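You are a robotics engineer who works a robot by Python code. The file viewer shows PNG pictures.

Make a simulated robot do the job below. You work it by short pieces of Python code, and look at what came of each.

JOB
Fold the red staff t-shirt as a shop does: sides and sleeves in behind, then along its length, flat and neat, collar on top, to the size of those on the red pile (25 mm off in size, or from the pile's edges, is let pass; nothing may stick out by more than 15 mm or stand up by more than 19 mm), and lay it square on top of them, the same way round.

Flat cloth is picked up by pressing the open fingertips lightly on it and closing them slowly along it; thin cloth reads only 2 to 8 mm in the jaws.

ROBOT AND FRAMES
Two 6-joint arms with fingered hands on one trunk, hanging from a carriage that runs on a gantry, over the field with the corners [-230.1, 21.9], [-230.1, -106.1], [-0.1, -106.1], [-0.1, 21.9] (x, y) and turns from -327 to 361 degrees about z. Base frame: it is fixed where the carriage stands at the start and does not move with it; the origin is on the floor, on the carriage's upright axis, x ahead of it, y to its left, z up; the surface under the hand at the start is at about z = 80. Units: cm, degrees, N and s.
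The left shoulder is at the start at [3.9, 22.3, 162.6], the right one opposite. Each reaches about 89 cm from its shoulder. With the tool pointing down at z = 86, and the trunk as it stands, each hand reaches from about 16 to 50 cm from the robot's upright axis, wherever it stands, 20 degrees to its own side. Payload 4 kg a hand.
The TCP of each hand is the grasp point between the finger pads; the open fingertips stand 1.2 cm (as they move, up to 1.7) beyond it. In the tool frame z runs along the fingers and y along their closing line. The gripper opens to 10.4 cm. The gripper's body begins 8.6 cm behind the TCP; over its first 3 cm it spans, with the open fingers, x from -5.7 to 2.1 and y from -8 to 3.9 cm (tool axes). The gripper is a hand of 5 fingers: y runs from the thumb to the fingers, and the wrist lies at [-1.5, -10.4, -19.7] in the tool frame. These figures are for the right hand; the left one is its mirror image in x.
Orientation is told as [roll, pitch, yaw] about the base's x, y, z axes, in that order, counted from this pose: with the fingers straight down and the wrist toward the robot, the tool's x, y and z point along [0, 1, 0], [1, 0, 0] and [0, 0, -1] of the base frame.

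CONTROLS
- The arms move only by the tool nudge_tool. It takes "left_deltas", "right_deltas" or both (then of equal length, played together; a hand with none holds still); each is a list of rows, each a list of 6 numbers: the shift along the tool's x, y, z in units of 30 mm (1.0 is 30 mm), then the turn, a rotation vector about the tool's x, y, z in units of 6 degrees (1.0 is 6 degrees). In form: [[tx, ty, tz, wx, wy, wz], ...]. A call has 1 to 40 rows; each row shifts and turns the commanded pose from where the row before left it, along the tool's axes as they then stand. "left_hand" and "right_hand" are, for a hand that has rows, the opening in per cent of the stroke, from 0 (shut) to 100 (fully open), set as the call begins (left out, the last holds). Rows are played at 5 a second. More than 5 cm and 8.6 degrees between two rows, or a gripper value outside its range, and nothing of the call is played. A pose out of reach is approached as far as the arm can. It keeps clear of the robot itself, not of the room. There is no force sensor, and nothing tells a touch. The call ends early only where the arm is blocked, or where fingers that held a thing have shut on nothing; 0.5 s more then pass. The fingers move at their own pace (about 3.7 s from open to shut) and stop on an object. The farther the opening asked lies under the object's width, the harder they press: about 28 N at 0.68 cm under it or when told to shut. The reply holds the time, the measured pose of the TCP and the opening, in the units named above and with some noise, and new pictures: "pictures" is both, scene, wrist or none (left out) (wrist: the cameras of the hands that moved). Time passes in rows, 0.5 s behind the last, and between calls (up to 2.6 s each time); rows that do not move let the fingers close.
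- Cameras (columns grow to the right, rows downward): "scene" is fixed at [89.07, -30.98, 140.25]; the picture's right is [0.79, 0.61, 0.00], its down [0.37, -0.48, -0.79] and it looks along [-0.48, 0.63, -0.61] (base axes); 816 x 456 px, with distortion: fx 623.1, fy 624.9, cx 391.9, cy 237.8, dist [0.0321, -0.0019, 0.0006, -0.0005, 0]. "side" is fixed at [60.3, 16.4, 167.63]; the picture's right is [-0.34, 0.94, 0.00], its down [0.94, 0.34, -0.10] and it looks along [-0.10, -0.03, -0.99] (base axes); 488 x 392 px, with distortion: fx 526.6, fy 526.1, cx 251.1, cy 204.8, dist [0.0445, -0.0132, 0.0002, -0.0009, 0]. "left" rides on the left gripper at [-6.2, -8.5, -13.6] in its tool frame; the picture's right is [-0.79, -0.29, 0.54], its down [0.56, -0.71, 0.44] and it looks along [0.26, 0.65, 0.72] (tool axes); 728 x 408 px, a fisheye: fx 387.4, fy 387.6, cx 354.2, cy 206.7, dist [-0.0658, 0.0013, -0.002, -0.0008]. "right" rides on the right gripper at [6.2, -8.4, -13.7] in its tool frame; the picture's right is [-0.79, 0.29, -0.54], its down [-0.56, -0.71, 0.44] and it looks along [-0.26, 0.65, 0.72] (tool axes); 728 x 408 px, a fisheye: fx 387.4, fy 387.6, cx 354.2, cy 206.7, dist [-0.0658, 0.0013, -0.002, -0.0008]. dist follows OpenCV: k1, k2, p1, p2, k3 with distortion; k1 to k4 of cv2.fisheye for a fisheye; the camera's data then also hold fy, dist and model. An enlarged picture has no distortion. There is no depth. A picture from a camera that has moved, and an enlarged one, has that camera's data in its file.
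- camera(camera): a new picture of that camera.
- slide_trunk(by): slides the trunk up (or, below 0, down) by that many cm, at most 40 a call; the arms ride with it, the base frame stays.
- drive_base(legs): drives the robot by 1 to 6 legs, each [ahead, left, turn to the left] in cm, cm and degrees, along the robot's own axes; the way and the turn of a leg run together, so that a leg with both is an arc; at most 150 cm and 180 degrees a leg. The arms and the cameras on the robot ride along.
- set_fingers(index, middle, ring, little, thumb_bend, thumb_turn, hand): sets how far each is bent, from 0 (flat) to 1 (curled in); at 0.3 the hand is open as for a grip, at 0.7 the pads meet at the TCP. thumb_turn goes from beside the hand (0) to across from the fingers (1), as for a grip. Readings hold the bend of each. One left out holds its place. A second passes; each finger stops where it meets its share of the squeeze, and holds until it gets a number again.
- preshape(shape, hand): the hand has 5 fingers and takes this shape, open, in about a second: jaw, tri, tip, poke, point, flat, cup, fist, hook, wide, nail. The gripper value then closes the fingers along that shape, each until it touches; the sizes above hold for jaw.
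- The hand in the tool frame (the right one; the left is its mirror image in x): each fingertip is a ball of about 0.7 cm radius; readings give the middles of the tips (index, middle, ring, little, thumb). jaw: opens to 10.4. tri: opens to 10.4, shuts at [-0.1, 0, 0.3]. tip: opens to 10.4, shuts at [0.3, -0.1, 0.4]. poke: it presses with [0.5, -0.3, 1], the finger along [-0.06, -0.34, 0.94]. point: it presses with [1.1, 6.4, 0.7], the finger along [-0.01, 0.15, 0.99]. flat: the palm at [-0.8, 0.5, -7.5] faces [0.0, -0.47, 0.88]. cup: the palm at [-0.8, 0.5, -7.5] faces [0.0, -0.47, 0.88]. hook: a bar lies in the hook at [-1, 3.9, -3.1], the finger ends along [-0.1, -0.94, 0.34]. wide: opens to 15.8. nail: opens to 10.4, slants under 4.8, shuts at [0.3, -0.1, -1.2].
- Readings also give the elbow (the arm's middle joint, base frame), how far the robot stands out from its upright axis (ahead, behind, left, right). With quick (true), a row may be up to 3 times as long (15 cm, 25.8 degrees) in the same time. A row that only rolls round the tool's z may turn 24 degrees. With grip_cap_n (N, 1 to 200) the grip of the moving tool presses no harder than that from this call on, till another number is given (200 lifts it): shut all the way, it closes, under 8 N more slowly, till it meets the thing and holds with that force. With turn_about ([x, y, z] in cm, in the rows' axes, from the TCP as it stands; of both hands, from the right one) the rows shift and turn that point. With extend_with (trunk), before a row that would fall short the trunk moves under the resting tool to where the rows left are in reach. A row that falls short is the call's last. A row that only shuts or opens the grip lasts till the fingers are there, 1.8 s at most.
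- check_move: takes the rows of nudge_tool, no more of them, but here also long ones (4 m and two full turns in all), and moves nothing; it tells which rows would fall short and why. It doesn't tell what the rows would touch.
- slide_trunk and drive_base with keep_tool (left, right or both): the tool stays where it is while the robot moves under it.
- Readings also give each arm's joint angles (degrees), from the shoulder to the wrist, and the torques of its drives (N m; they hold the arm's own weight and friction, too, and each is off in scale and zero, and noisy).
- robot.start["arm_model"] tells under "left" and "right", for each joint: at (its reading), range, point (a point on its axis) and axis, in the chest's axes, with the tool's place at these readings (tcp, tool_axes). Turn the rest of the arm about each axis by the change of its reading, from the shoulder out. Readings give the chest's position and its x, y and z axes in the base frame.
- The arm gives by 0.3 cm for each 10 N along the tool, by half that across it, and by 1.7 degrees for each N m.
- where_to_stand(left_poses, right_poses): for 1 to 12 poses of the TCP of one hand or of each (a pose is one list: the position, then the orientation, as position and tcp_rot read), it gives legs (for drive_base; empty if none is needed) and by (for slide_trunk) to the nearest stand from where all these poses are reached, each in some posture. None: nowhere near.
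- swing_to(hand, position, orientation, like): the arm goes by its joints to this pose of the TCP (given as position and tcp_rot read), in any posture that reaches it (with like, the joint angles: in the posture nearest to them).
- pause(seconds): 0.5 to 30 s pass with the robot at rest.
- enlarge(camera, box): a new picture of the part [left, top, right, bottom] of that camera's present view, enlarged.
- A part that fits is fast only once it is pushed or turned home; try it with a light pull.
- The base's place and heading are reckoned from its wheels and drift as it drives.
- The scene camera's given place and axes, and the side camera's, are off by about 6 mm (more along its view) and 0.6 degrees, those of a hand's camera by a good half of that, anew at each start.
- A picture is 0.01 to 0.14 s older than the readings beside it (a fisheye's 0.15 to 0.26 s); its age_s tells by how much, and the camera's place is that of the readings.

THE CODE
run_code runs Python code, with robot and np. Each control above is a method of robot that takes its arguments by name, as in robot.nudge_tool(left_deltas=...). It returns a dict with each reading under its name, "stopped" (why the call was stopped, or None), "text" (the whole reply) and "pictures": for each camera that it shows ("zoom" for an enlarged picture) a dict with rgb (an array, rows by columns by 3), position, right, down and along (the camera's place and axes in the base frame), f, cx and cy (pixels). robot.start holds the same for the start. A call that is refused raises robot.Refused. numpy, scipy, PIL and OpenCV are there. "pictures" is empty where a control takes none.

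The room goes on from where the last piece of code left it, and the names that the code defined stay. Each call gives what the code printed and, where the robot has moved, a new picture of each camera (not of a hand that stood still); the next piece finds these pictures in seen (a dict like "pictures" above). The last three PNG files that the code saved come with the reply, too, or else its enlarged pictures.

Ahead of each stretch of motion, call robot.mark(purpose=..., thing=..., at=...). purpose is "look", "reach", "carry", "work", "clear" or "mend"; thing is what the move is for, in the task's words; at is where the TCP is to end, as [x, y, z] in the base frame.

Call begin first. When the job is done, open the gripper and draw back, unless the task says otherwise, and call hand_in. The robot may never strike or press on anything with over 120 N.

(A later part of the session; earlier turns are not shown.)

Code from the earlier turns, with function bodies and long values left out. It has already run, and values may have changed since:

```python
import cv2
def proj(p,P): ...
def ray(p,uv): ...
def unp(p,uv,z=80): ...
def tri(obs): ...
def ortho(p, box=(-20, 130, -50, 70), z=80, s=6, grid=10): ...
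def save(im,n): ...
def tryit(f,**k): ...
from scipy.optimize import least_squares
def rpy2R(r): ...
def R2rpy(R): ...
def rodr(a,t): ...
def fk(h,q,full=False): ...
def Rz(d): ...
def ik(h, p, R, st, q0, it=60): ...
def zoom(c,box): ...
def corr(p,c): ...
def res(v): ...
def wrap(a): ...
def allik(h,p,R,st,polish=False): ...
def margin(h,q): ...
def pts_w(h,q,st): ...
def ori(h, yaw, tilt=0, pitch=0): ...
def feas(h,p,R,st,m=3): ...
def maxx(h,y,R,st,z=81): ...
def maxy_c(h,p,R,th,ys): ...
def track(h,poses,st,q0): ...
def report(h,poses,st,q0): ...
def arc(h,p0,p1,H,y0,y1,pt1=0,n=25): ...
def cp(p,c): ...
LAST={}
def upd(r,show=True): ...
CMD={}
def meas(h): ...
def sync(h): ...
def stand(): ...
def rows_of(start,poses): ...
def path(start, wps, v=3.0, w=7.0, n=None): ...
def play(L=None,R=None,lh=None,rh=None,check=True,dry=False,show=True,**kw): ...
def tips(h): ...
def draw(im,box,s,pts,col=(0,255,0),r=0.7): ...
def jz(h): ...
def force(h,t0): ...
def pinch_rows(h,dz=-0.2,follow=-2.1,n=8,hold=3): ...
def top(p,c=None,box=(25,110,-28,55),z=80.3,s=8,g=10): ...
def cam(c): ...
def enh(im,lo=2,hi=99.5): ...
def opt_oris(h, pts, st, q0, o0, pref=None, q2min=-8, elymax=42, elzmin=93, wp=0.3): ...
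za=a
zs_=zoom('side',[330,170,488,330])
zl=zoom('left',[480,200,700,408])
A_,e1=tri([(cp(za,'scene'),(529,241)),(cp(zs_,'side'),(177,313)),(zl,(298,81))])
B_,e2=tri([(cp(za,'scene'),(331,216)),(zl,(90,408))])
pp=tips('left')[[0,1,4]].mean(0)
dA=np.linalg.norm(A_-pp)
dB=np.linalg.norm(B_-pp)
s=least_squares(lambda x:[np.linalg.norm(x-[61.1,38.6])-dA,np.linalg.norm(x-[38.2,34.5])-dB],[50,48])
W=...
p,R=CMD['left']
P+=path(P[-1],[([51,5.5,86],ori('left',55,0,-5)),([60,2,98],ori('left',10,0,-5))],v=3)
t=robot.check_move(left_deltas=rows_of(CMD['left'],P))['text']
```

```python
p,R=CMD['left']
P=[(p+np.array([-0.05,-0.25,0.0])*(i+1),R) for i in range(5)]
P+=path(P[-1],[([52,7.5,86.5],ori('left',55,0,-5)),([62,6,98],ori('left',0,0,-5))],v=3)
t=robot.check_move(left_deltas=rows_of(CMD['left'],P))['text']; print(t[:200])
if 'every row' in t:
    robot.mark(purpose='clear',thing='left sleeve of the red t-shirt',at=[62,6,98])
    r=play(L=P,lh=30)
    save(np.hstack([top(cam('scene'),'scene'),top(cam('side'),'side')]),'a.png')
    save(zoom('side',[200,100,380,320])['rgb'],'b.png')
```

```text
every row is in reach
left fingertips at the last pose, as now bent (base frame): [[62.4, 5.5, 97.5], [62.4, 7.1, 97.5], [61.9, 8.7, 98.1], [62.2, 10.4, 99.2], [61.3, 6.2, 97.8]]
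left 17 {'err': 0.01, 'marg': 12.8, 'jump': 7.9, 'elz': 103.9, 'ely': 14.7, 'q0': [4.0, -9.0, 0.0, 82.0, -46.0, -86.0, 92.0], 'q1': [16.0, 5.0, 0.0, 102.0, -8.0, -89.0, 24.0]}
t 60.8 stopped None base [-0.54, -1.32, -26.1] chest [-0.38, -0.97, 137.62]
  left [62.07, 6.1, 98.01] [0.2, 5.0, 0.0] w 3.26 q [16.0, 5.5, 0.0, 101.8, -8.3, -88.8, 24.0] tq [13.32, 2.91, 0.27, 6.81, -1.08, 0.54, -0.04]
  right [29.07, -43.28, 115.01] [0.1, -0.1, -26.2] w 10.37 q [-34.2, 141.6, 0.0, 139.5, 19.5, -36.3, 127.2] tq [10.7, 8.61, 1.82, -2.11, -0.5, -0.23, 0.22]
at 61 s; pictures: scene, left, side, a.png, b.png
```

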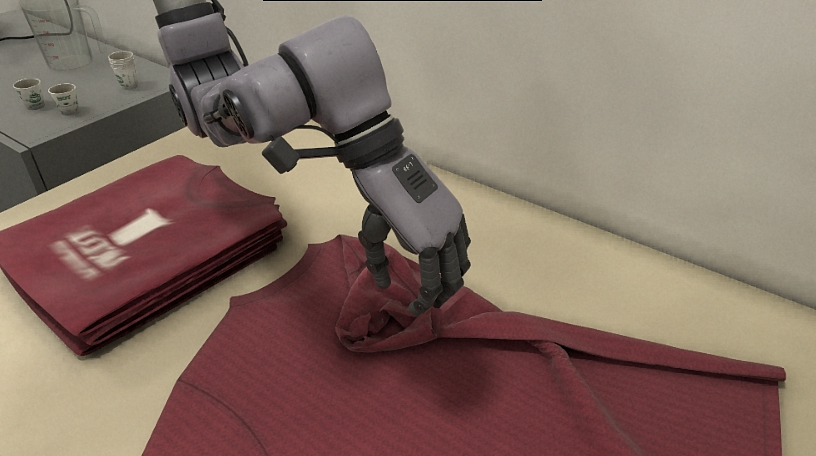

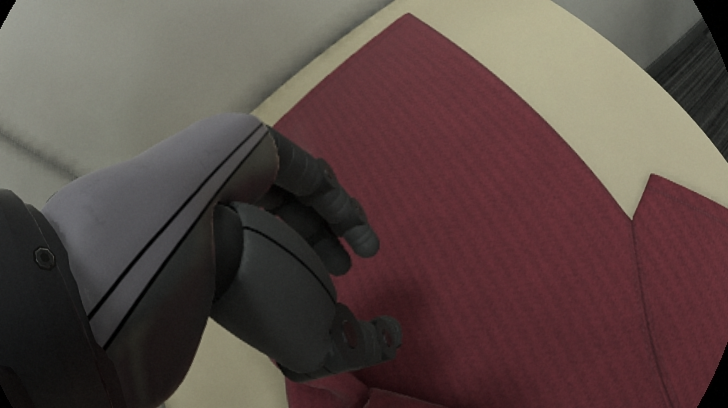

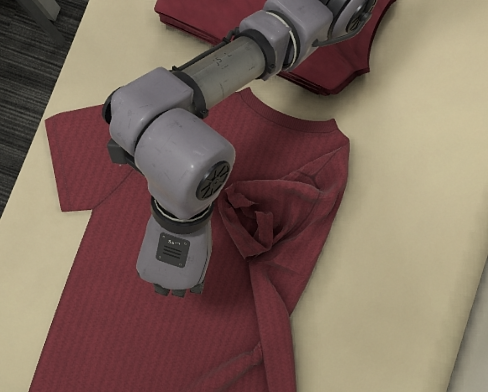

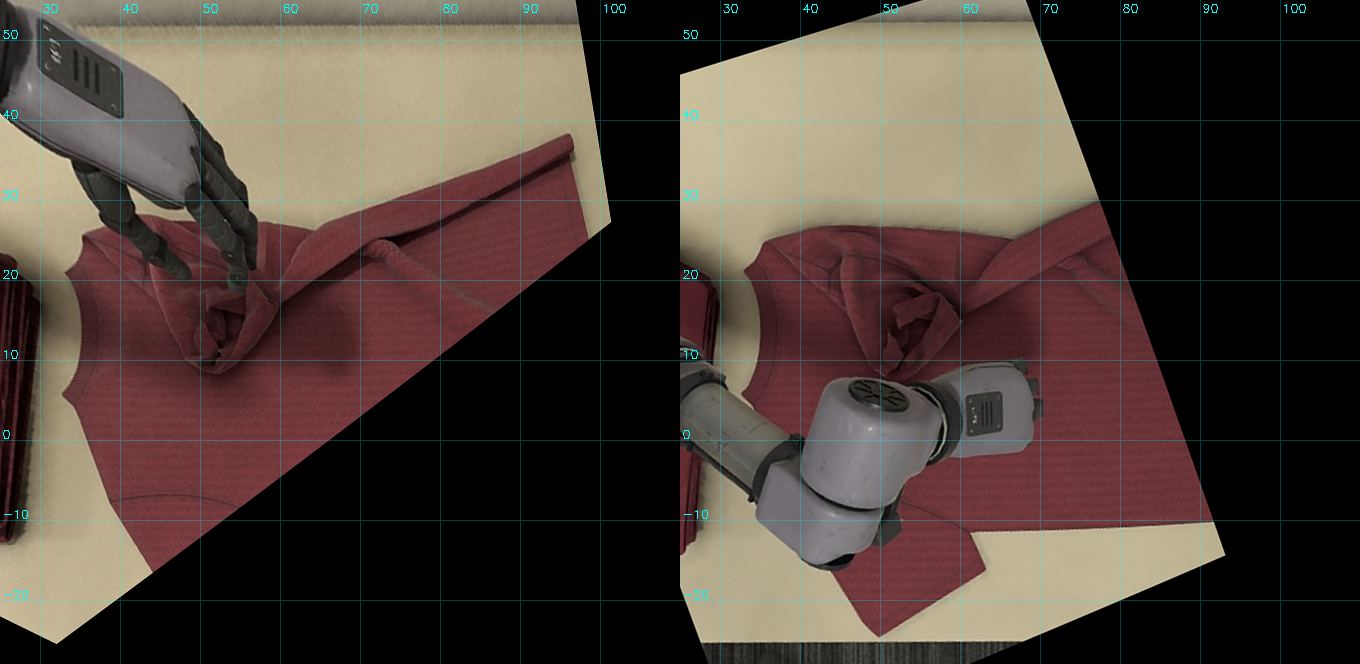

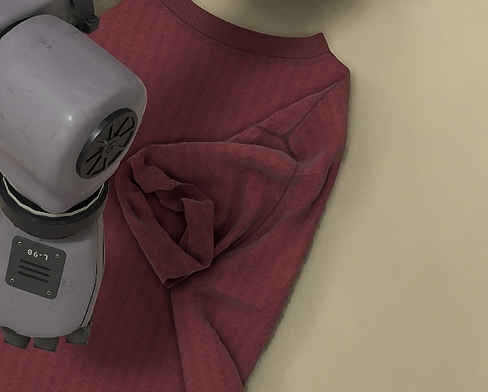

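```python
zs_=zoom('side',[215,160,325,265]); za=zoom('scene',[320,262,480,362])
def up(im,k): return cv2.resize(im,None,fx=k,fy=k,interpolation=cv2.INTER_CUBIC)
save(up(enh(zs_['rgb']),2),'a.png'); save(enh(za['rgb']),'b.png'); save(up(zs_['rgb'],2),'c.png')
```

```text
at 61 s; pictures: a.png, b.png, c.png
```

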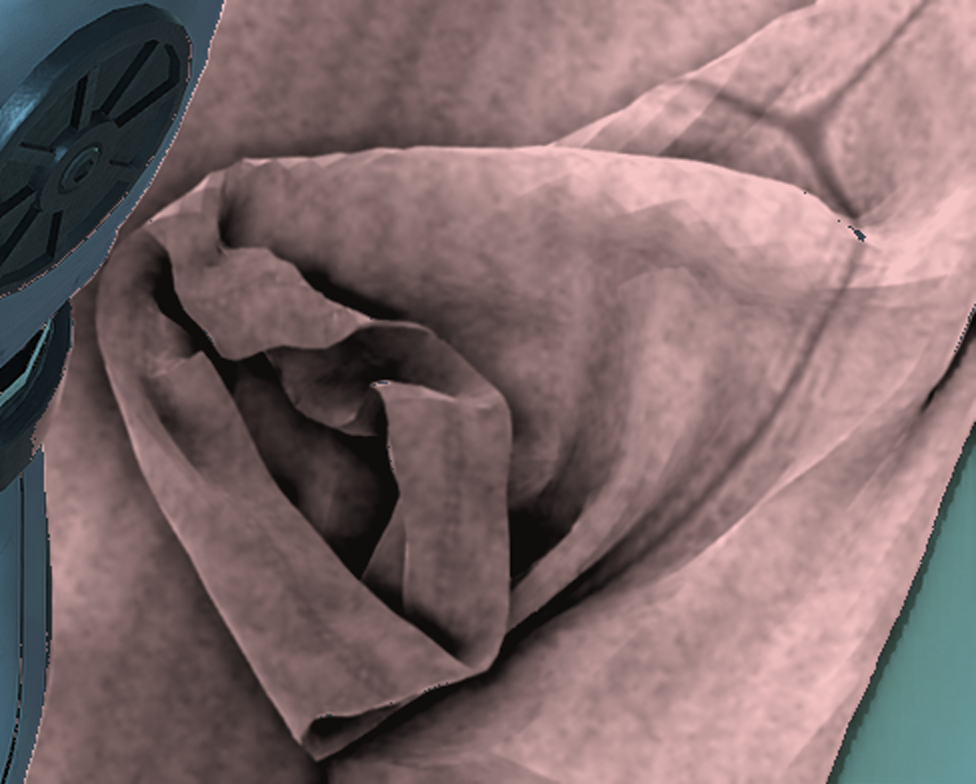

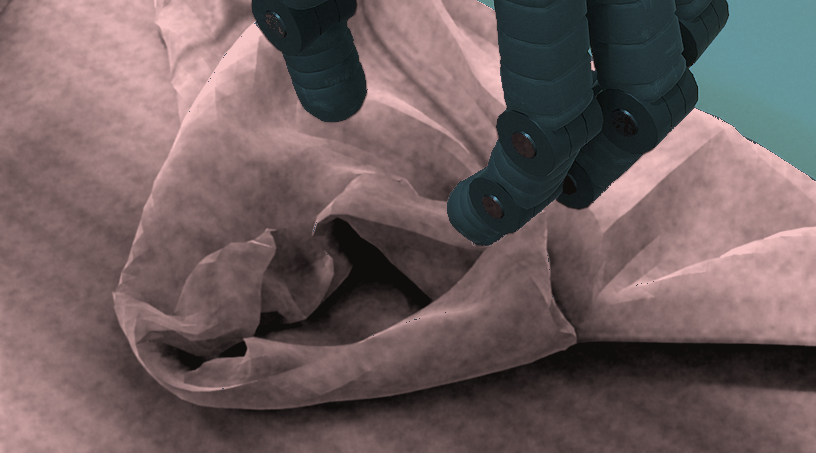

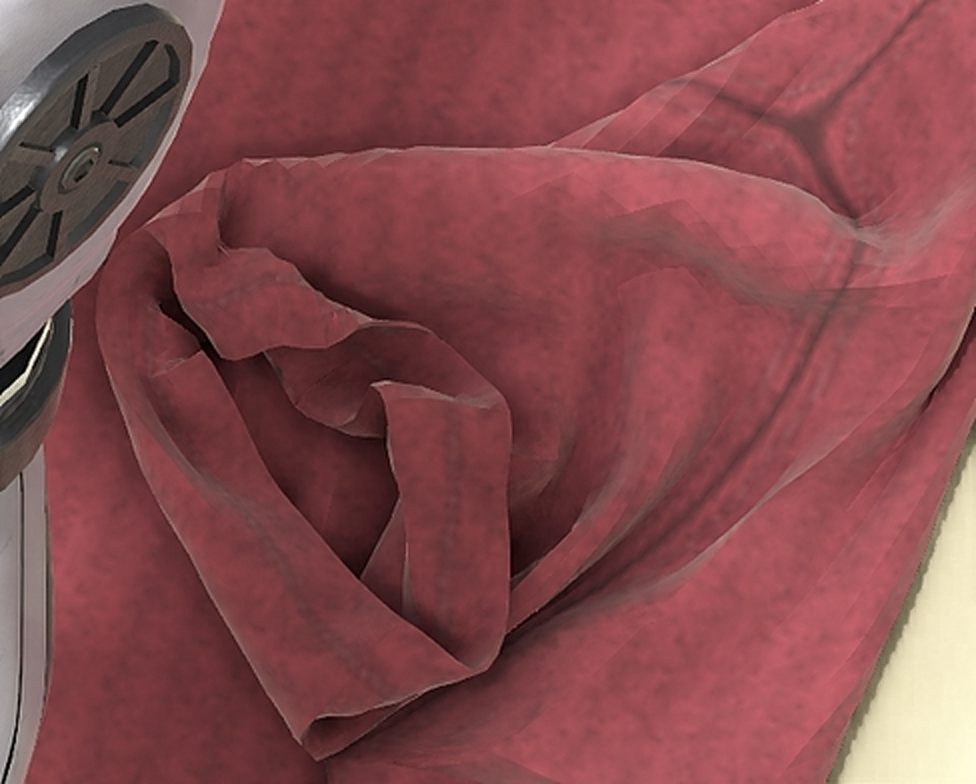

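```python
S_=cp(zs_,'side'); C_=cp(za,'scene')
for nm,u,v in (('top corner',(360,320),(272,231)),('left shoulder',(265,252),(203,262)),('low corner',(230,356),(258,325)),('ring left',(243,160),(115,293)),('back cuff',(205,352),(246,338)),('front cuff',(378,383),(316,228)),('armpit',(318,755),(575,340)),('under corner',(480,670),(545,215))):
    X,e=tri([(S_,(u[0]/2,u[1]/2)),(C_,v)]); print(nm,X.round(1),np.round(e,2))
print('seam pt',unp(S_,[(805/2,128/2)],81.5).round(1))
box=(32,68,0,32); save(up(enh(ortho(cp(zoom('side',[190,100,380,290]),'side'),box,82,14,0)),2),'a.png')
im=ortho(cp(zoom('side',[190,100,380,290]),'side'),box,82,26,2); save(im,'b.png')
```

```text
top corner [51.4 13.4 82.4] [0.1 0.1]
left shoulder [50.8 11.  82.7] [0.16 0.16]
low corner [53.  10.9 81.6] [0.03 0.03]
ring left [48.8  9.6 81.2] [0.02 0.02]
back cuff [53.1 10.3 81.6] [0.01 0.01]
front cuff [52.5 14.2 82.5] [0.01 0.01]
armpit [60.6 15.7 81.8] [0. 0.]
under corner [57.7 18.3 82.8] [0. 0.]
seam pt [[43.9 21.1 81.5]]
at 61 s; pictures: a.png, b.png
```

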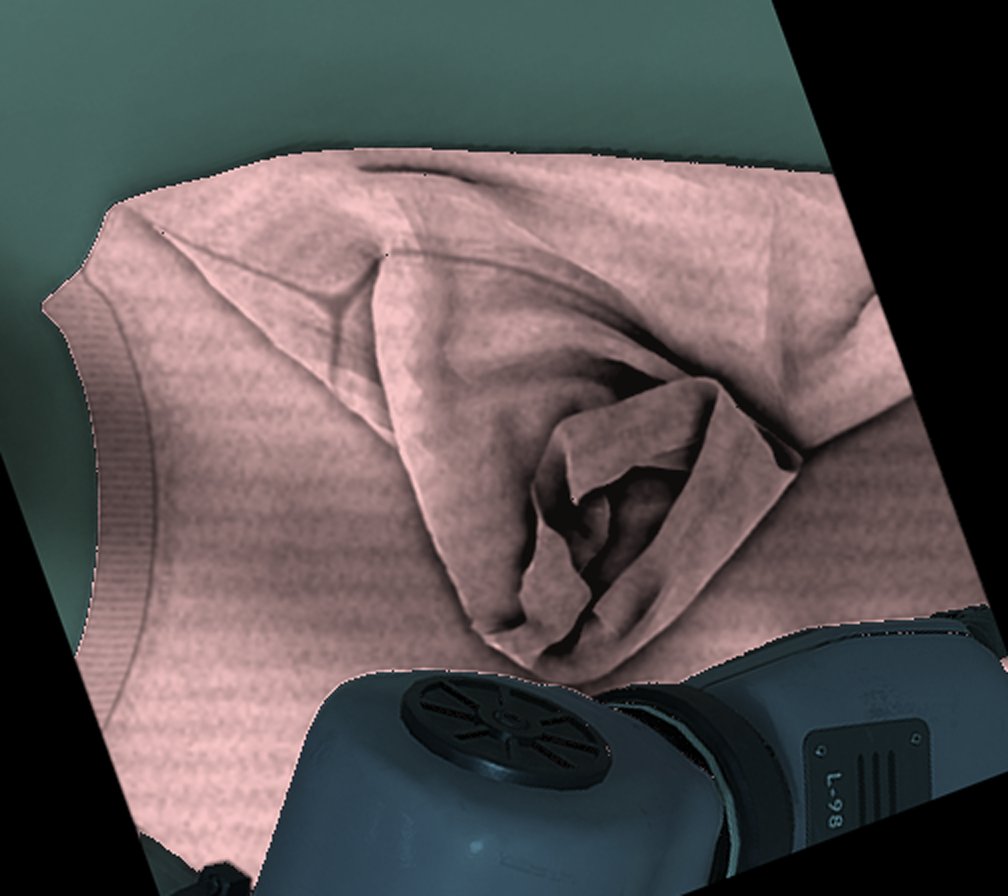

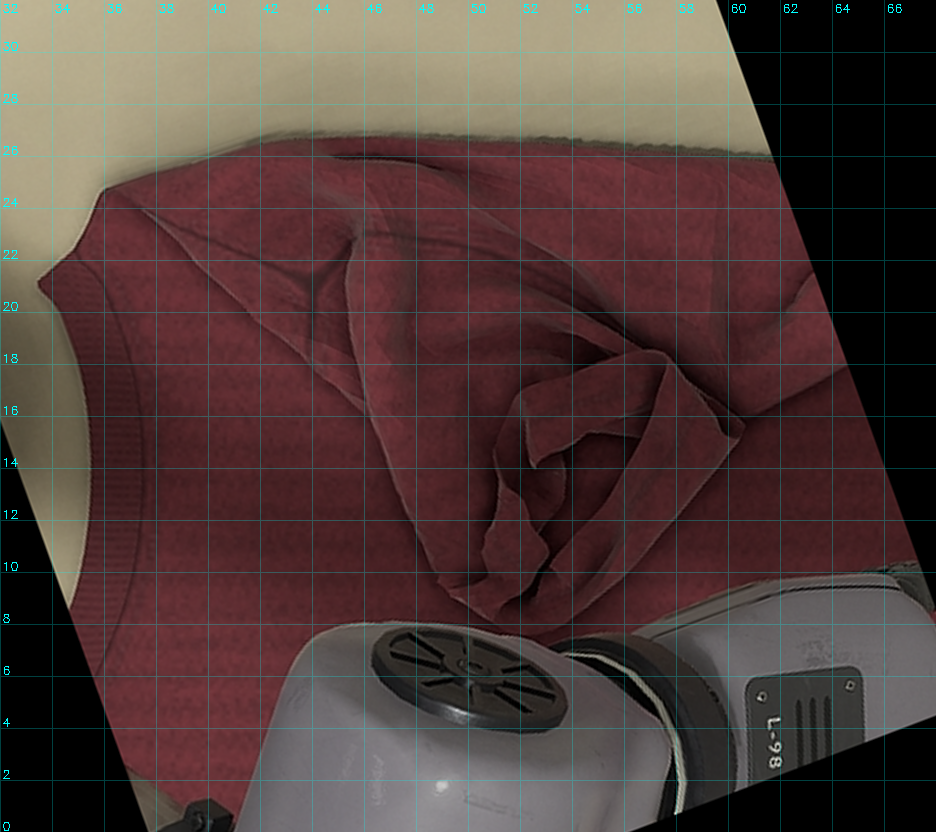

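```python
g0=(np.array([42.8,21.7,81.75]),ori('left',62,0,1.3))
Pa=path(CMD['left'],[([47,19,90],ori('left',45)),([42.9,21.6,85],ori('left',62,0,1.3)),g0],v=3)
W=[([42,23,84.5],ori('left',62,0,1)),([39.5,29,85],ori('left',62,0,1)),([38.2,25.5,85.2],ori('left',68,0,5)),([37.8,21.5,82.6],ori('left',72,0,10))]
Pb=path(g0,W,v=1.5)
print(report('left',Pa+Pb,stand(),LAST['left_joint angles']))
t=robot.check_move(left_deltas=rows_of(CMD['left'],Pa+Pb))['text']; print(t[:300])
for q in track('left',Pa+Pb,stand(),LAST['left_joint angles'])[0][::3]: print(q.round(0),pts_w('left',q,stand())[[3,4,5]].round(0).tolist())
```

```text
{'err': np.float64(0.02), 'marg': np.float64(16.8), 'jump': np.float64(7.2), 'elz': np.float64(103.3), 'ely': np.float64(31.8), 'q0': [14.0, 5.0, 0.0, 103.0, -9.0, -89.0, 26.0], 'q1': [-21.0, -6.0, 0.0, 100.0, -52.0, -87.0, 103.0]}
every row is in reach
left fingertips at the last pose, as now bent (base frame): [[39.2, 23.6, 82.7], [37.5, 24.1, 82.7], [35.8, 24.6, 83.1], [33.9, 25.1, 84.3], [37.1, 19.5, 82.0]]
[ 14.   5.   0. 103.  -9. -89.  26.] [[25.0, 15.0, 105.0], [34.0, 11.0, 107.0], [52.0, 8.0, 118.0]]
[  3.   6.   0. 112. -17. -90.  40.] [[19.0, 19.0, 104.0], [28.0, 14.0, 105.0], [47.0, 10.0, 116.0]]
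[ -8.   6.   0. 116. -25. -89.  58.] [[13.0, 21.0, 103.0], [22.0, 16.0, 103.0], [41.0, 12.0, 113.0]]
[-17.   4.   0. 113. -33. -89.  77.] [[8.0, 22.0, 104.0], [17.0, 18.0, 102.0], [37.0, 13.0, 108.0]]
[-18.   2.   0. 103. -36. -85.  92.] [[7.0, 22.0, 104.0], [15.0, 18.0, 100.0], [36.0, 13.0, 102.0]]
[-19.   3.   0. 105. -35. -86.  92.] [[6.0, 23.0, 104.0], [15.0, 18.0, 100.0], [36.0, 13.0, 103.0]]
[-24.   8.   0. 111. -31. -88.  93.] [[5.0, 26.0, 105.0], [14.0, 22.0, 102.0], [35.0, 16.0, 104.0]]
[-30.  15.   0. 114. -25. -87.  98.] [[4.0, 32.0, 107.0], [13.0, 27.0, 103.0], [33.0, 20.0, 105.0]]
[-27.   5.   0. 112. -37. -90.  97.] [[3.0, 25.0, 106.0], [11.0, 21.0, 102.0], [32.0, 15.0, 104.0]]
[-23.  -4.   0. 104. -49. -88. 100.] [[2.0, 20.0, 105.0], [11.0, 16.0, 100.0], [32.0, 10.0, 102.0]]
at 61 s; pictures: scene, side
```

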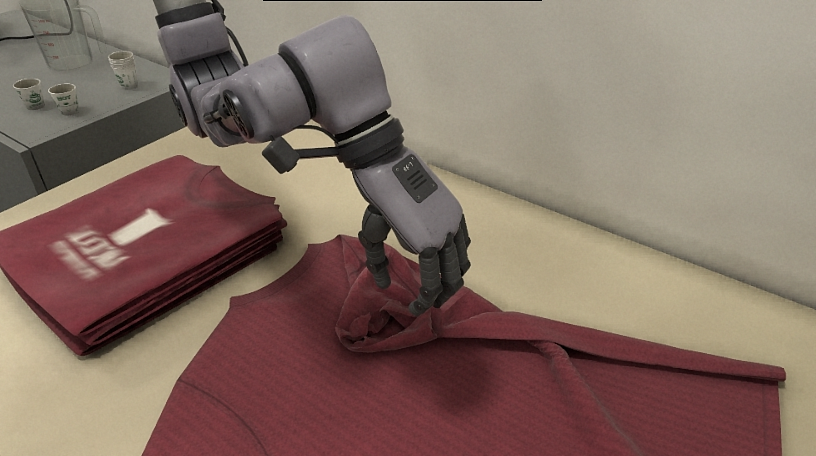

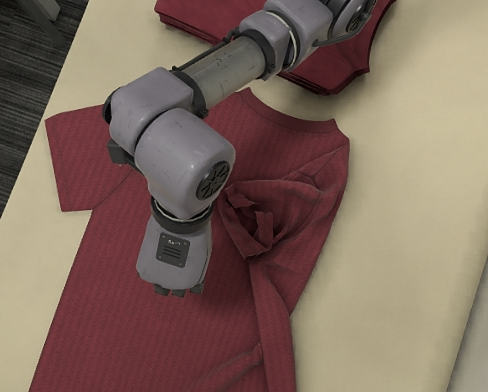

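```python
robot.mark(purpose='mend',thing='left shoulder of the red t-shirt, lying folded back',at=[42.8,21.7,81.6])
g0=(np.array([42.8,21.7,81.6]),ori('left',62,0,1.3))
Pa=path(CMD['left'],[([47,19,90],ori('left',45)),([42.9,21.6,85],ori('left',62,0,1.3)),g0],v=3)
r=play(L=Pa,lh=26)
print(tips('left').round(1))
b=zoom('left',[280,190,500,408])
r=play(L=pinch_rows('left',dz=-0.05,follow=0,n=4,hold=3),lh=0,check=False); print(r['left_fingertips'])
c=zoom('left',[280,190,500,408])
```

```text
left 14 {'err': 0.02, 'marg': 24.8, 'jump': 7.2, 'elz': 103.3, 'ely': 22.5, 'q0': [14.0, 5.0, 0.0, 103.0, -9.0, -89.0, 26.0], 'q1': [-18.0, 2.0, 0.0, 101.0, -36.0, -84.0, 93.0]}
t 64.1 stopped None base [-0.54, -1.32, -26.1] chest [-0.39, -0.96, 137.63]
  left [42.8, 21.79, 81.66] [0.1, -1.1, 62.2] w 2.66 q [-18.2, 2.7, 0.0, 101.3, -35.8, -84.0, 93.3] tq [2.72, 2.48, 0.34, 6.74, -1.37, -0.07, -0.09]
  right [29.06, -43.27, 115.0] [0.1, -0.1, -26.2] w 10.37 q [-34.2, 141.6, 0.0, 139.5, 19.5, -36.3, 127.2] tq [10.33, 7.69, 1.84, -2.15, -0.57, -0.24, 0.22]
[[44.3 23.2 81.3]
 [42.9 24.1 81.2]
 [41.2 25.  81.7]
 [39.5 25.9 82.8]
 [41.8 19.9 81.3]]
t 67.1 stopped None base [-0.54, -1.32, -26.1] chest [-0.39, -0.96, 137.62]
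  left [42.81, 21.79, 81.7] [0.1, -1.1, 62.2] w 0.0 q [-18.2, 2.7, 0.0, 101.4, -35.7, -84.1, 93.2] tq [2.58, 1.91, 0.33, 6.25, -1.33, -0.05, -0.06]
  right [29.06, -43.27, 115.0] [0.1, -0.1, -26.2] w 10.37 q [-34.2, 141.6, 0.0, 139.5, 19.6, -36.2, 127.2] tq [10.52, 8.25, 1.79, -1.96, -0.55, -0.26, 0.22]
[[-0.62, 0.38, 0.43], [1.03, 0.38, 0.55], [2.64, 0.04, 0.08], [4.3, 0.07, -1.12], [-0.06, -0.86, 0.47]]
at 67 s; pictures: scene, left, side, 127_zoom.png, 129_zoom.png
```

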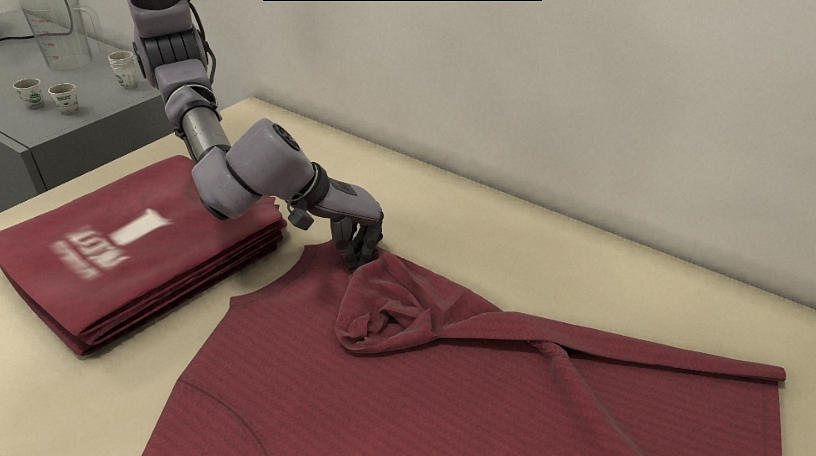

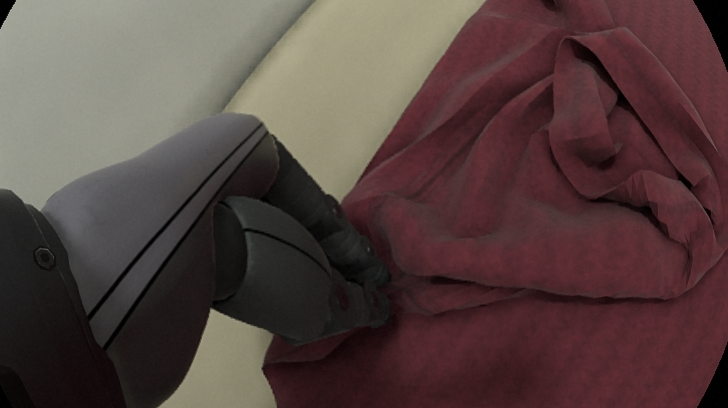

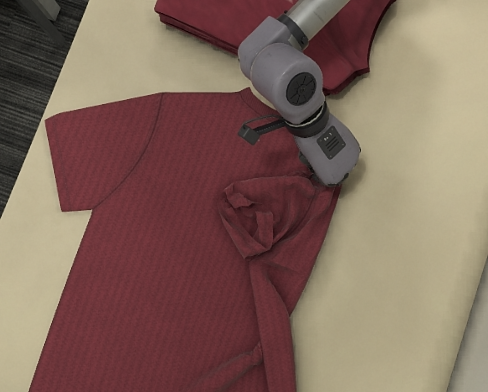

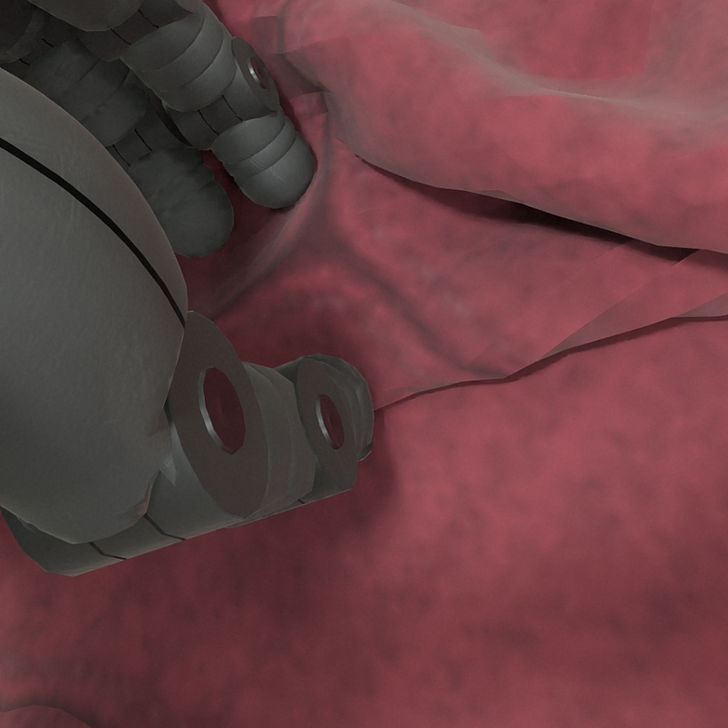

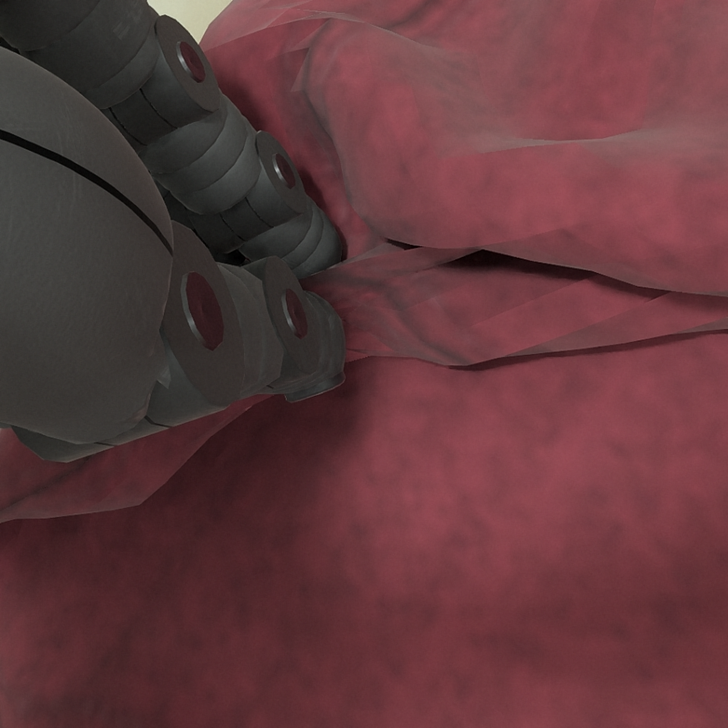

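```python
robot.mark(purpose='mend',thing='left shoulder of the red t-shirt, set the crease',at=[39.5,29,85])
r=play(L=path(CMD['left'],W[:2],v=1.5))
save(np.hstack([top(cam('scene'),'scene',box=(25,75,-5,45),s=12),top(cam('side'),'side',box=(25,75,-5,45),s=12)]),'a.png')
```

```text
left 10 {'err': 0.02, 'marg': 25.6, 'jump': 2.8, 'elz': 104.0, 'ely': 31.9, 'q0': [-18.0, 3.0, 0.0, 102.0, -36.0, -84.0, 93.0], 'q1': [-31.0, 16.0, 0.0, 114.0, -25.0, -87.0, 98.0]}
t 69.5 stopped None base [-0.54, -1.32, -26.1] chest [-0.39, -0.97, 137.62]
  left [39.48, 29.03, 85.12] [0.1, -1.0, 62.1] w 0.0 q [-30.9, 15.7, 0.0, 114.4, -24.4, -87.3, 98.2] tq [-0.27, 4.93, 0.27, 6.49, -1.54, -0.26, -0.09]
  right [29.06, -43.28, 115.0] [0.1, -0.1, -26.2] w 10.37 q [-34.2, 141.6, 0.0, 139.5, 19.6, -36.2, 127.2] tq [10.36, 8.64, 1.85, -1.92, -0.58, -0.31, 0.27]
at 70 s; pictures: scene, left, side, a.png
```

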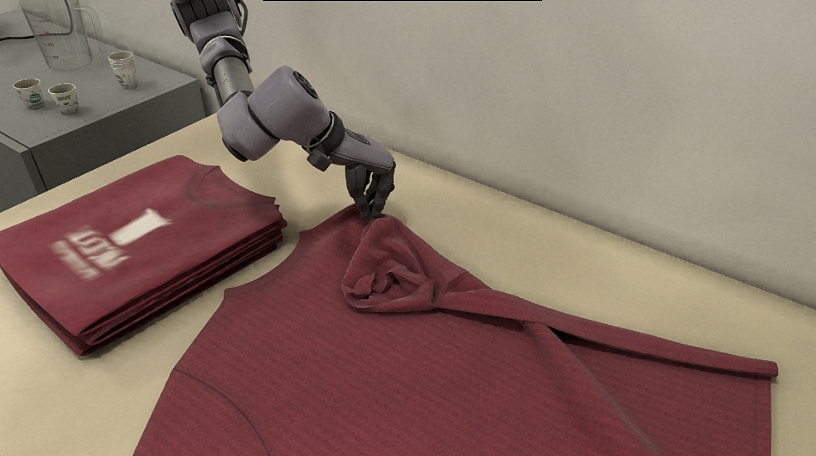

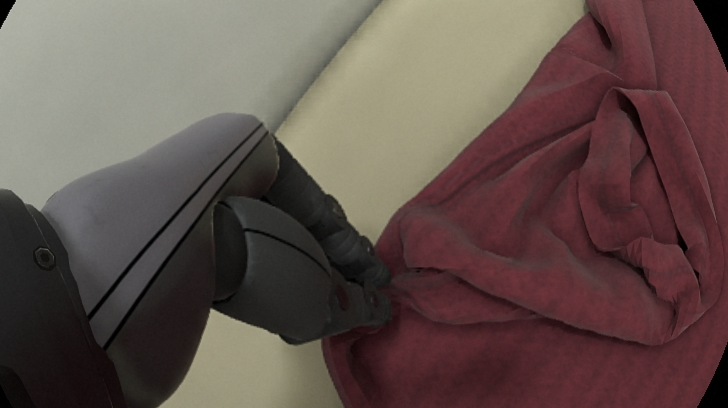

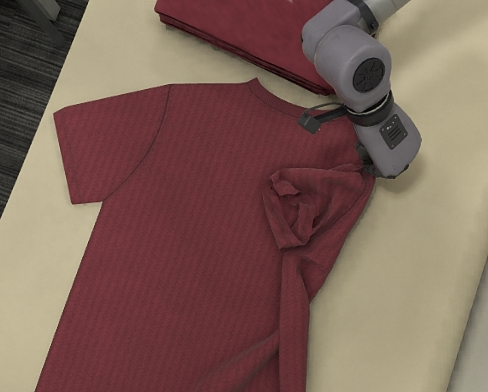

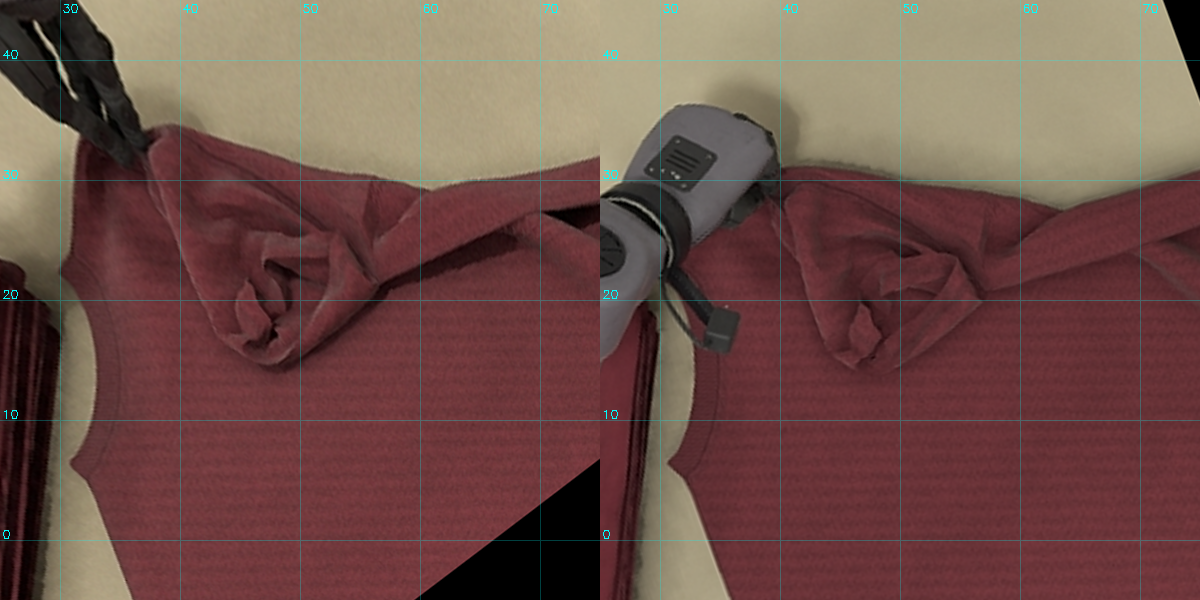

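```python
P=path(CMD['left'],[([37.8,25.8,84.8],ori('left',66,0,3)),([36.6,22.3,82.7],ori('left',70,0,8))],v=1.3)
t=robot.check_move(left_deltas=rows_of(CMD['left'],P))['text']; print(t[:100])
if 'every row' in t:
    robot.mark(purpose='mend',thing='left shoulder of the red t-shirt, lay it flat',at=[36.6,22.3,82.7])
    r=play(L=P)
    save(np.hstack([top(cam('scene'),'scene',box=(25,75,-5,45),s=12),top(cam('left'),box=(25,75,-5,45),s=12)]),'a.png')
    save(zoom('scene',[260,180,500,330])['rgb'],'b.png')
```

```text
every row is in reach
left fingertips at the last pose, as now bent (base frame): [[37.3, 22.6, 82.3
left 9 {'err': 0.01, 'marg': 17.7, 'jump': 4.0, 'elz': 105.2, 'ely': 31.3, 'q0': [-31.0, 14.0, 0.0, 114.0, -26.0, -87.0, 98.0], 'q1': [-25.0, -5.0, 0.0, 104.0, -50.0, -86.0, 101.0]}
t 72.2 stopped None base [-0.54, -1.32, -26.1] chest [-0.39, -0.95, 137.62]
  left [36.6, 22.41, 82.79] [0.2, -8.0, 69.9] w 0.0 q [-24.9, -5.1, 0.0, 104.2, -49.6, -85.9, 100.9] tq [0.09, -0.04, 0.33, 6.56, -1.35, -0.14, -0.09]
  right [29.06, -43.27, 114.99] [0.1, -0.1, -26.2] w 10.37 q [-34.2, 141.6, 0.0, 139.5, 19.6, -36.2, 127.2] tq [10.6, 7.69, 1.74, -2.14, -0.56, -0.26, 0.24]
at 74 s; pictures: scene, left, side, a.png, b.png
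```

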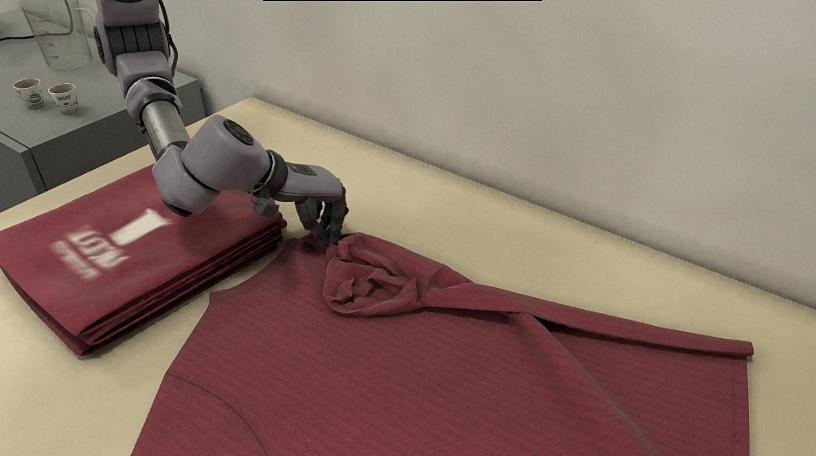

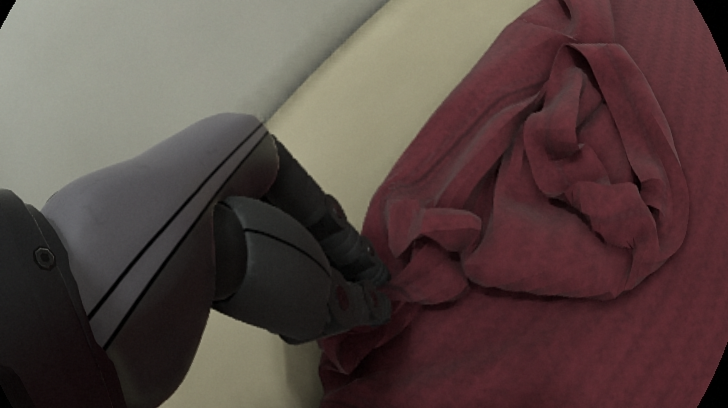

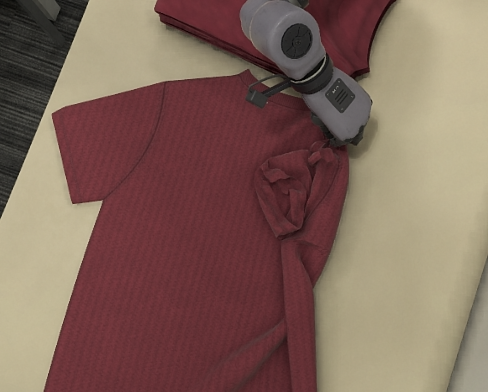

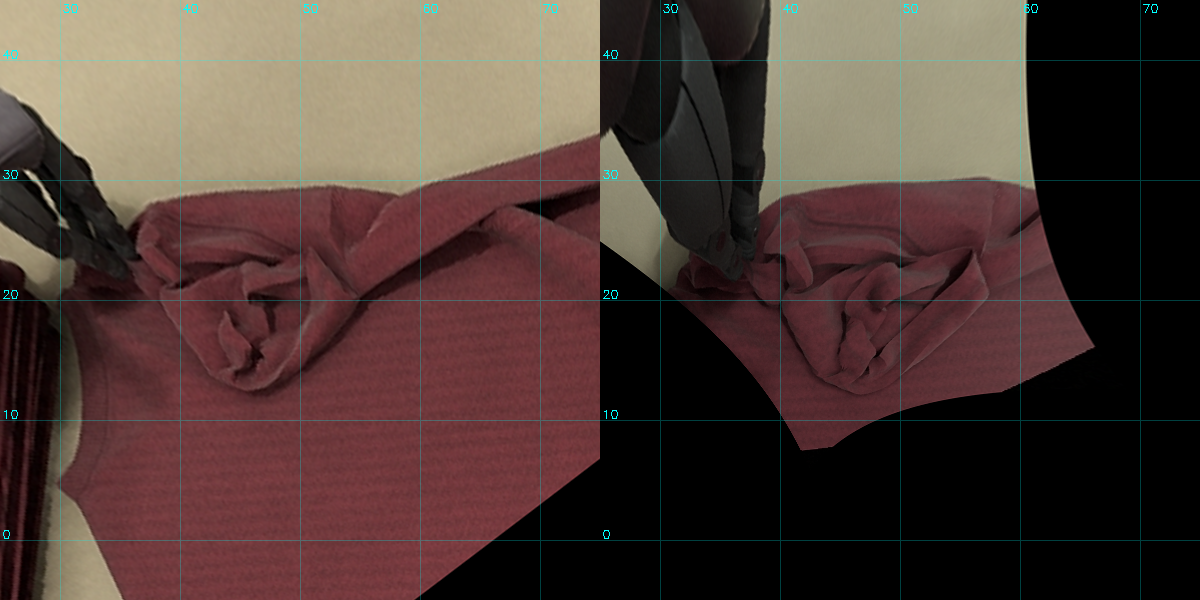

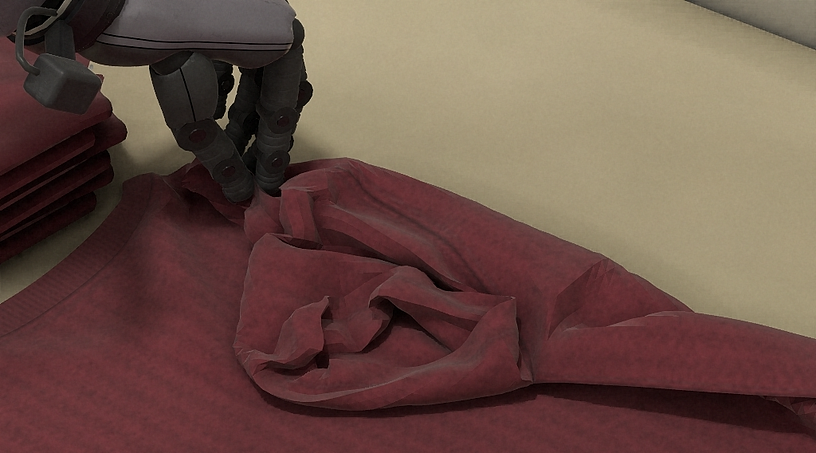

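```python
p,R=CMD['left']
P=[(p,R)]*3+path(CMD['left'],[([37,22.3,86],ori('left',66,0,5)),([43,19,91],ori('left',30,0,0))],v=2.5)
t=robot.check_move(left_deltas=rows_of(CMD['left'],P))['text']; print(t[:100])
robot.mark(purpose='mend',thing='tip of the left sleeve of the red t-shirt',at=[43,19,91])
r=play(L=P,lh=24)
za=zoom('scene',[300,235,450,325]); zl=zoom('left',[330,190,620,408])
save(enh(za['rgb']),'a.png'); save(enh(zl['rgb']),'b.png')
```

```text
every row is in reach
left fingertips at the last pose, as now bent (base frame): [[43.7, 18.7, 90.6
left 13 {'err': 0.01, 'marg': 17.7, 'jump': 5.8, 'elz': 105.1, 'ely': 24.8, 'q0': [-25.0, -5.0, 0.0, 104.0, -50.0, -86.0, 101.0], 'q1': [-25.0, 4.0, 0.0, 125.0, -27.0, -80.0, 59.0]}
t 81.5 stopped None base [-0.54, -1.32, -26.1] chest [-0.41, -0.96, 137.62]
  left [42.97, 19.04, 91.1] [0.2, 0.0, 30.1] w 2.56 q [-24.5, 4.6, 0.0, 124.7, -27.4, -80.6, 58.7] tq [2.13, 1.91, 0.31, 6.78, -1.54, 0.34, -0.09]
  right [29.04, -43.28, 114.99] [0.1, -0.1, -26.2] w 10.37 q [-34.2, 141.6, 0.0, 139.5, 19.6, -36.2, 127.2] tq [10.53, 8.34, 1.78, -1.98, -0.55, -0.24, 0.23]
at 81 s; pictures: scene, left, side, a.png, b.png
```

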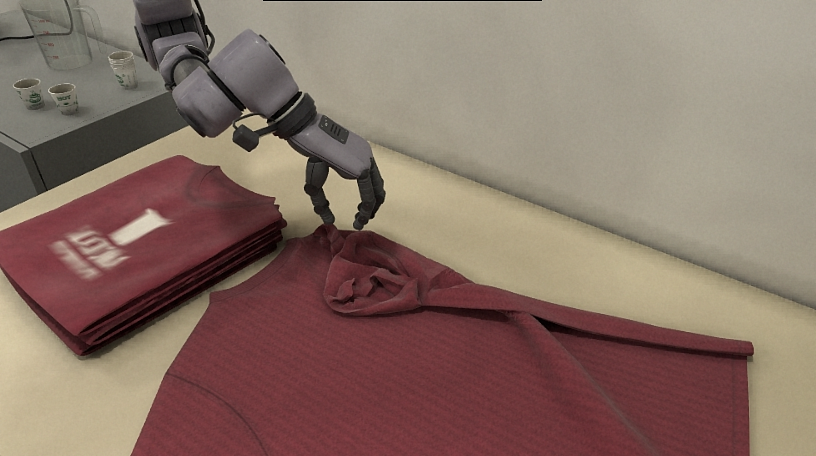

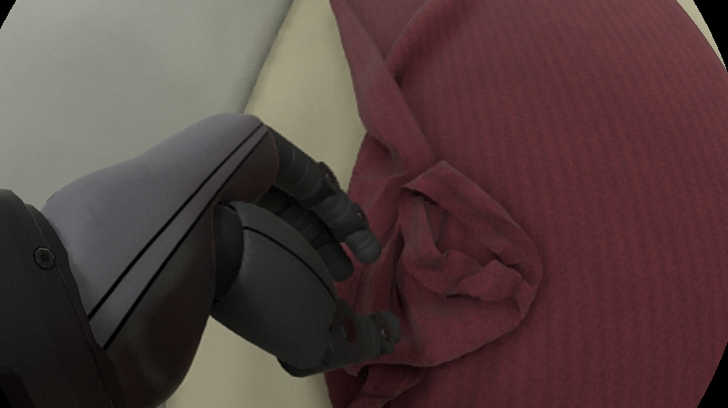

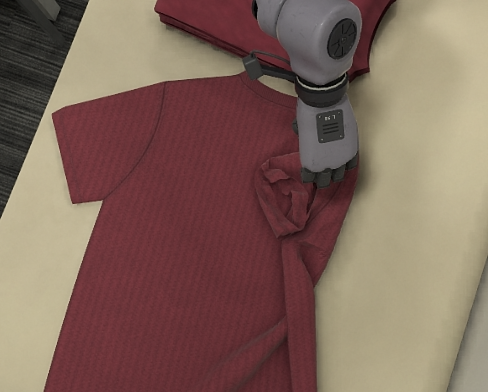

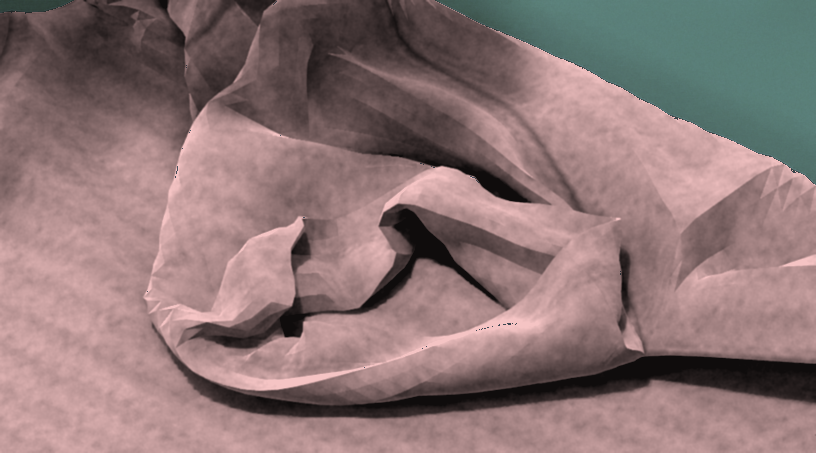

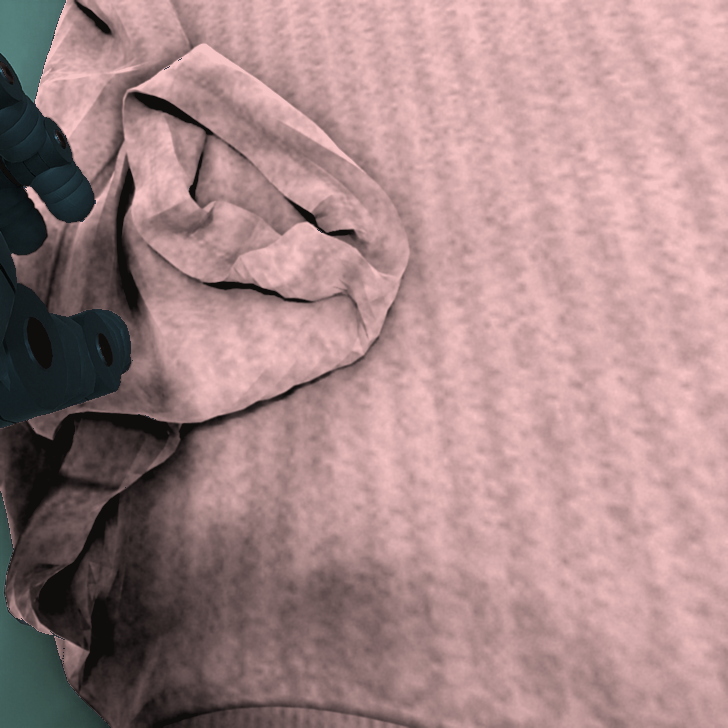

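```python
C_=cp(za,'scene')
for nm,u,v in (('top corner',(232,268),(302,217)),('low corner',(305,222),(295,305)),('mid',(320,298),(232,258)),('end',(390,277),(180,340)),('armpit',(192,50),(642,352))):
    X,e=tri([(zl,u),(C_,v)]); print(nm,X.round(1),np.round(e,2))
sd=cp(cam('side'),'side'); print('collarR, seamR, tipR, armpitR',unp(sd,[(245,69),(165,82),(52,114),(103,200)],80.2)[:,:2].round(1).tolist())
sc=cp(cam('scene'),'scene'); print('collar',unp(sc,[(209,292),(287,240)],80.3)[:,:2].round(1).tolist())
save(top(sd,box=(25,75,-28,35),s=12,g=5),'a.png')
```

```text
top corner [45.2 17.6 82.1] [0.03 0.03]
low corner [47.  15.2 81.5] [0.01 0.01]
mid [44.5 15.1 81.7] [0.36 0.36]
end [45.1 12.7 81.1] [0.04 0.04]
armpit [55.3 19.9 81.2] [0.13 0.13]
collarR, seamR, tipR, armpitR [[29.9, 4.1], [36.7, -7.9], [48.4, -23.8], [59.1, -10.4]]
collar [[29.6, 4.6], [29.9, 19.6]]
at 81 s; pictures: a.png
```

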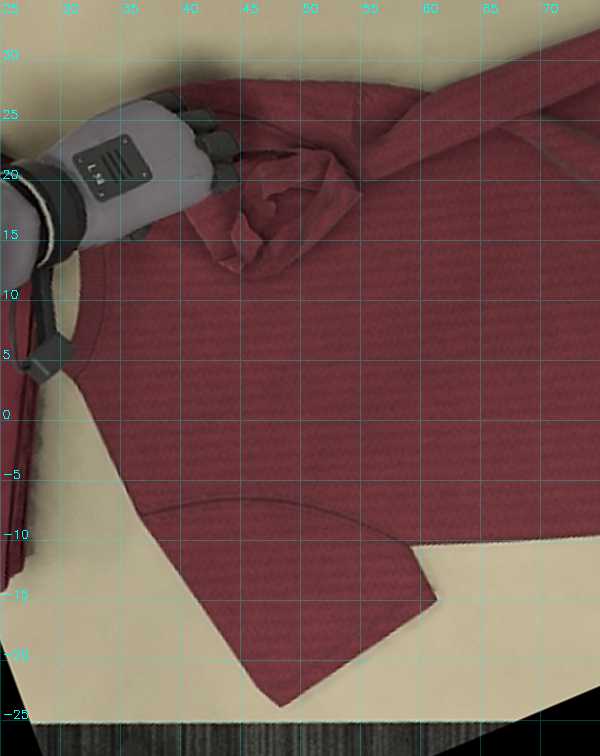

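```python
g0=(np.array([45.8,14.8,81.85]),ori('left',-5,0,1.3))
Pa=path(CMD['left'],[([45.7,15.0,85.5],ori('left',-3,0,1.3)),g0],v=2,w=6)
W=[([45.8,16,87],ori('left',5,0,2)),([46.5,25,96],ori('left',40,0,12)),([47.5,34,99],ori('left',62,0,22)),([48,39.5,97],ori('left',74,0,22))]
Pb=path(g0,W,v=2.5)
print(report('left',Pa+Pb,stand(),LAST['left_joint angles']))
t=robot.check_move(left_deltas=rows_of(CMD['left'],Pa+Pb))['text']; print(t[:100])
if 'every row' in t:
    robot.mark(purpose='reach',thing='tip of the left sleeve of the red t-shirt',at=[45.8,14.8,81.85])
    r=play(L=Pa,show=False)
    b=zoom('left',[280,190,500,408])
    r=play(L=pinch_rows('left',dz=-0.05,follow=0,n=4,hold=2),lh=0,check=False); print(r['left_fingertips'])
    c=zoom('left',[280,190,500,408])
```

```text
{'err': np.float64(0.01), 'marg': np.float64(7.2), 'jump': np.float64(5.7), 'elz': np.float64(105.0), 'ely': np.float64(39.3), 'q0': [-24.0, 4.0, 0.0, 124.0, -27.0, -79.0, 57.0], 'q1': [-23.0, 36.0, 0.0, 113.0, -22.0, -108.0, 106.0]}
every row is in reach
left fingertips at the last pose, as now bent (base frame): [[49.2, 41.3, 97.5
left 10 {'err': 0.01, 'marg': 19.7, 'jump': 4.5, 'elz': 105.0, 'ely': 26.9, 'q0': [-24.0, 4.0, 0.0, 124.0, -27.0, -79.0, 57.0], 'q1': [-24.0, 8.0, 0.0, 109.0, -12.0, -50.0, 31.0]}
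t 86.7 stopped None base [-0.54, -1.32, -26.1] chest [-0.39, -0.97, 137.62]
  left [45.8, 14.87, 81.91] [0.0, -1.1, -4.8] w 0.0 q [-24.0, 8.1, 0.0, 108.8, -11.5, -50.6, 31.6] tq [1.86, 3.13, 0.35, 7.05, -1.21, 0.57, -0.05]
  right [29.06, -43.28, 115.0] [0.1, -0.1, -26.2] w 10.37 q [-34.2, 141.6, 0.0, 139.5, 19.6, -36.2, 127.2] tq [10.41, 8.26, 1.82, -1.98, -0.53, -0.23, 0.24]
[[-0.54, 0.19, 0.39], [0.99, 0.19, 0.47], [2.57, -0.03, 0.09], [4.27, 0.05, -1.23], [0.2, -0.71, 0.45]]
at 87 s; pictures: scene, left, side, 150_zoom.png, 152_zoom.png
```

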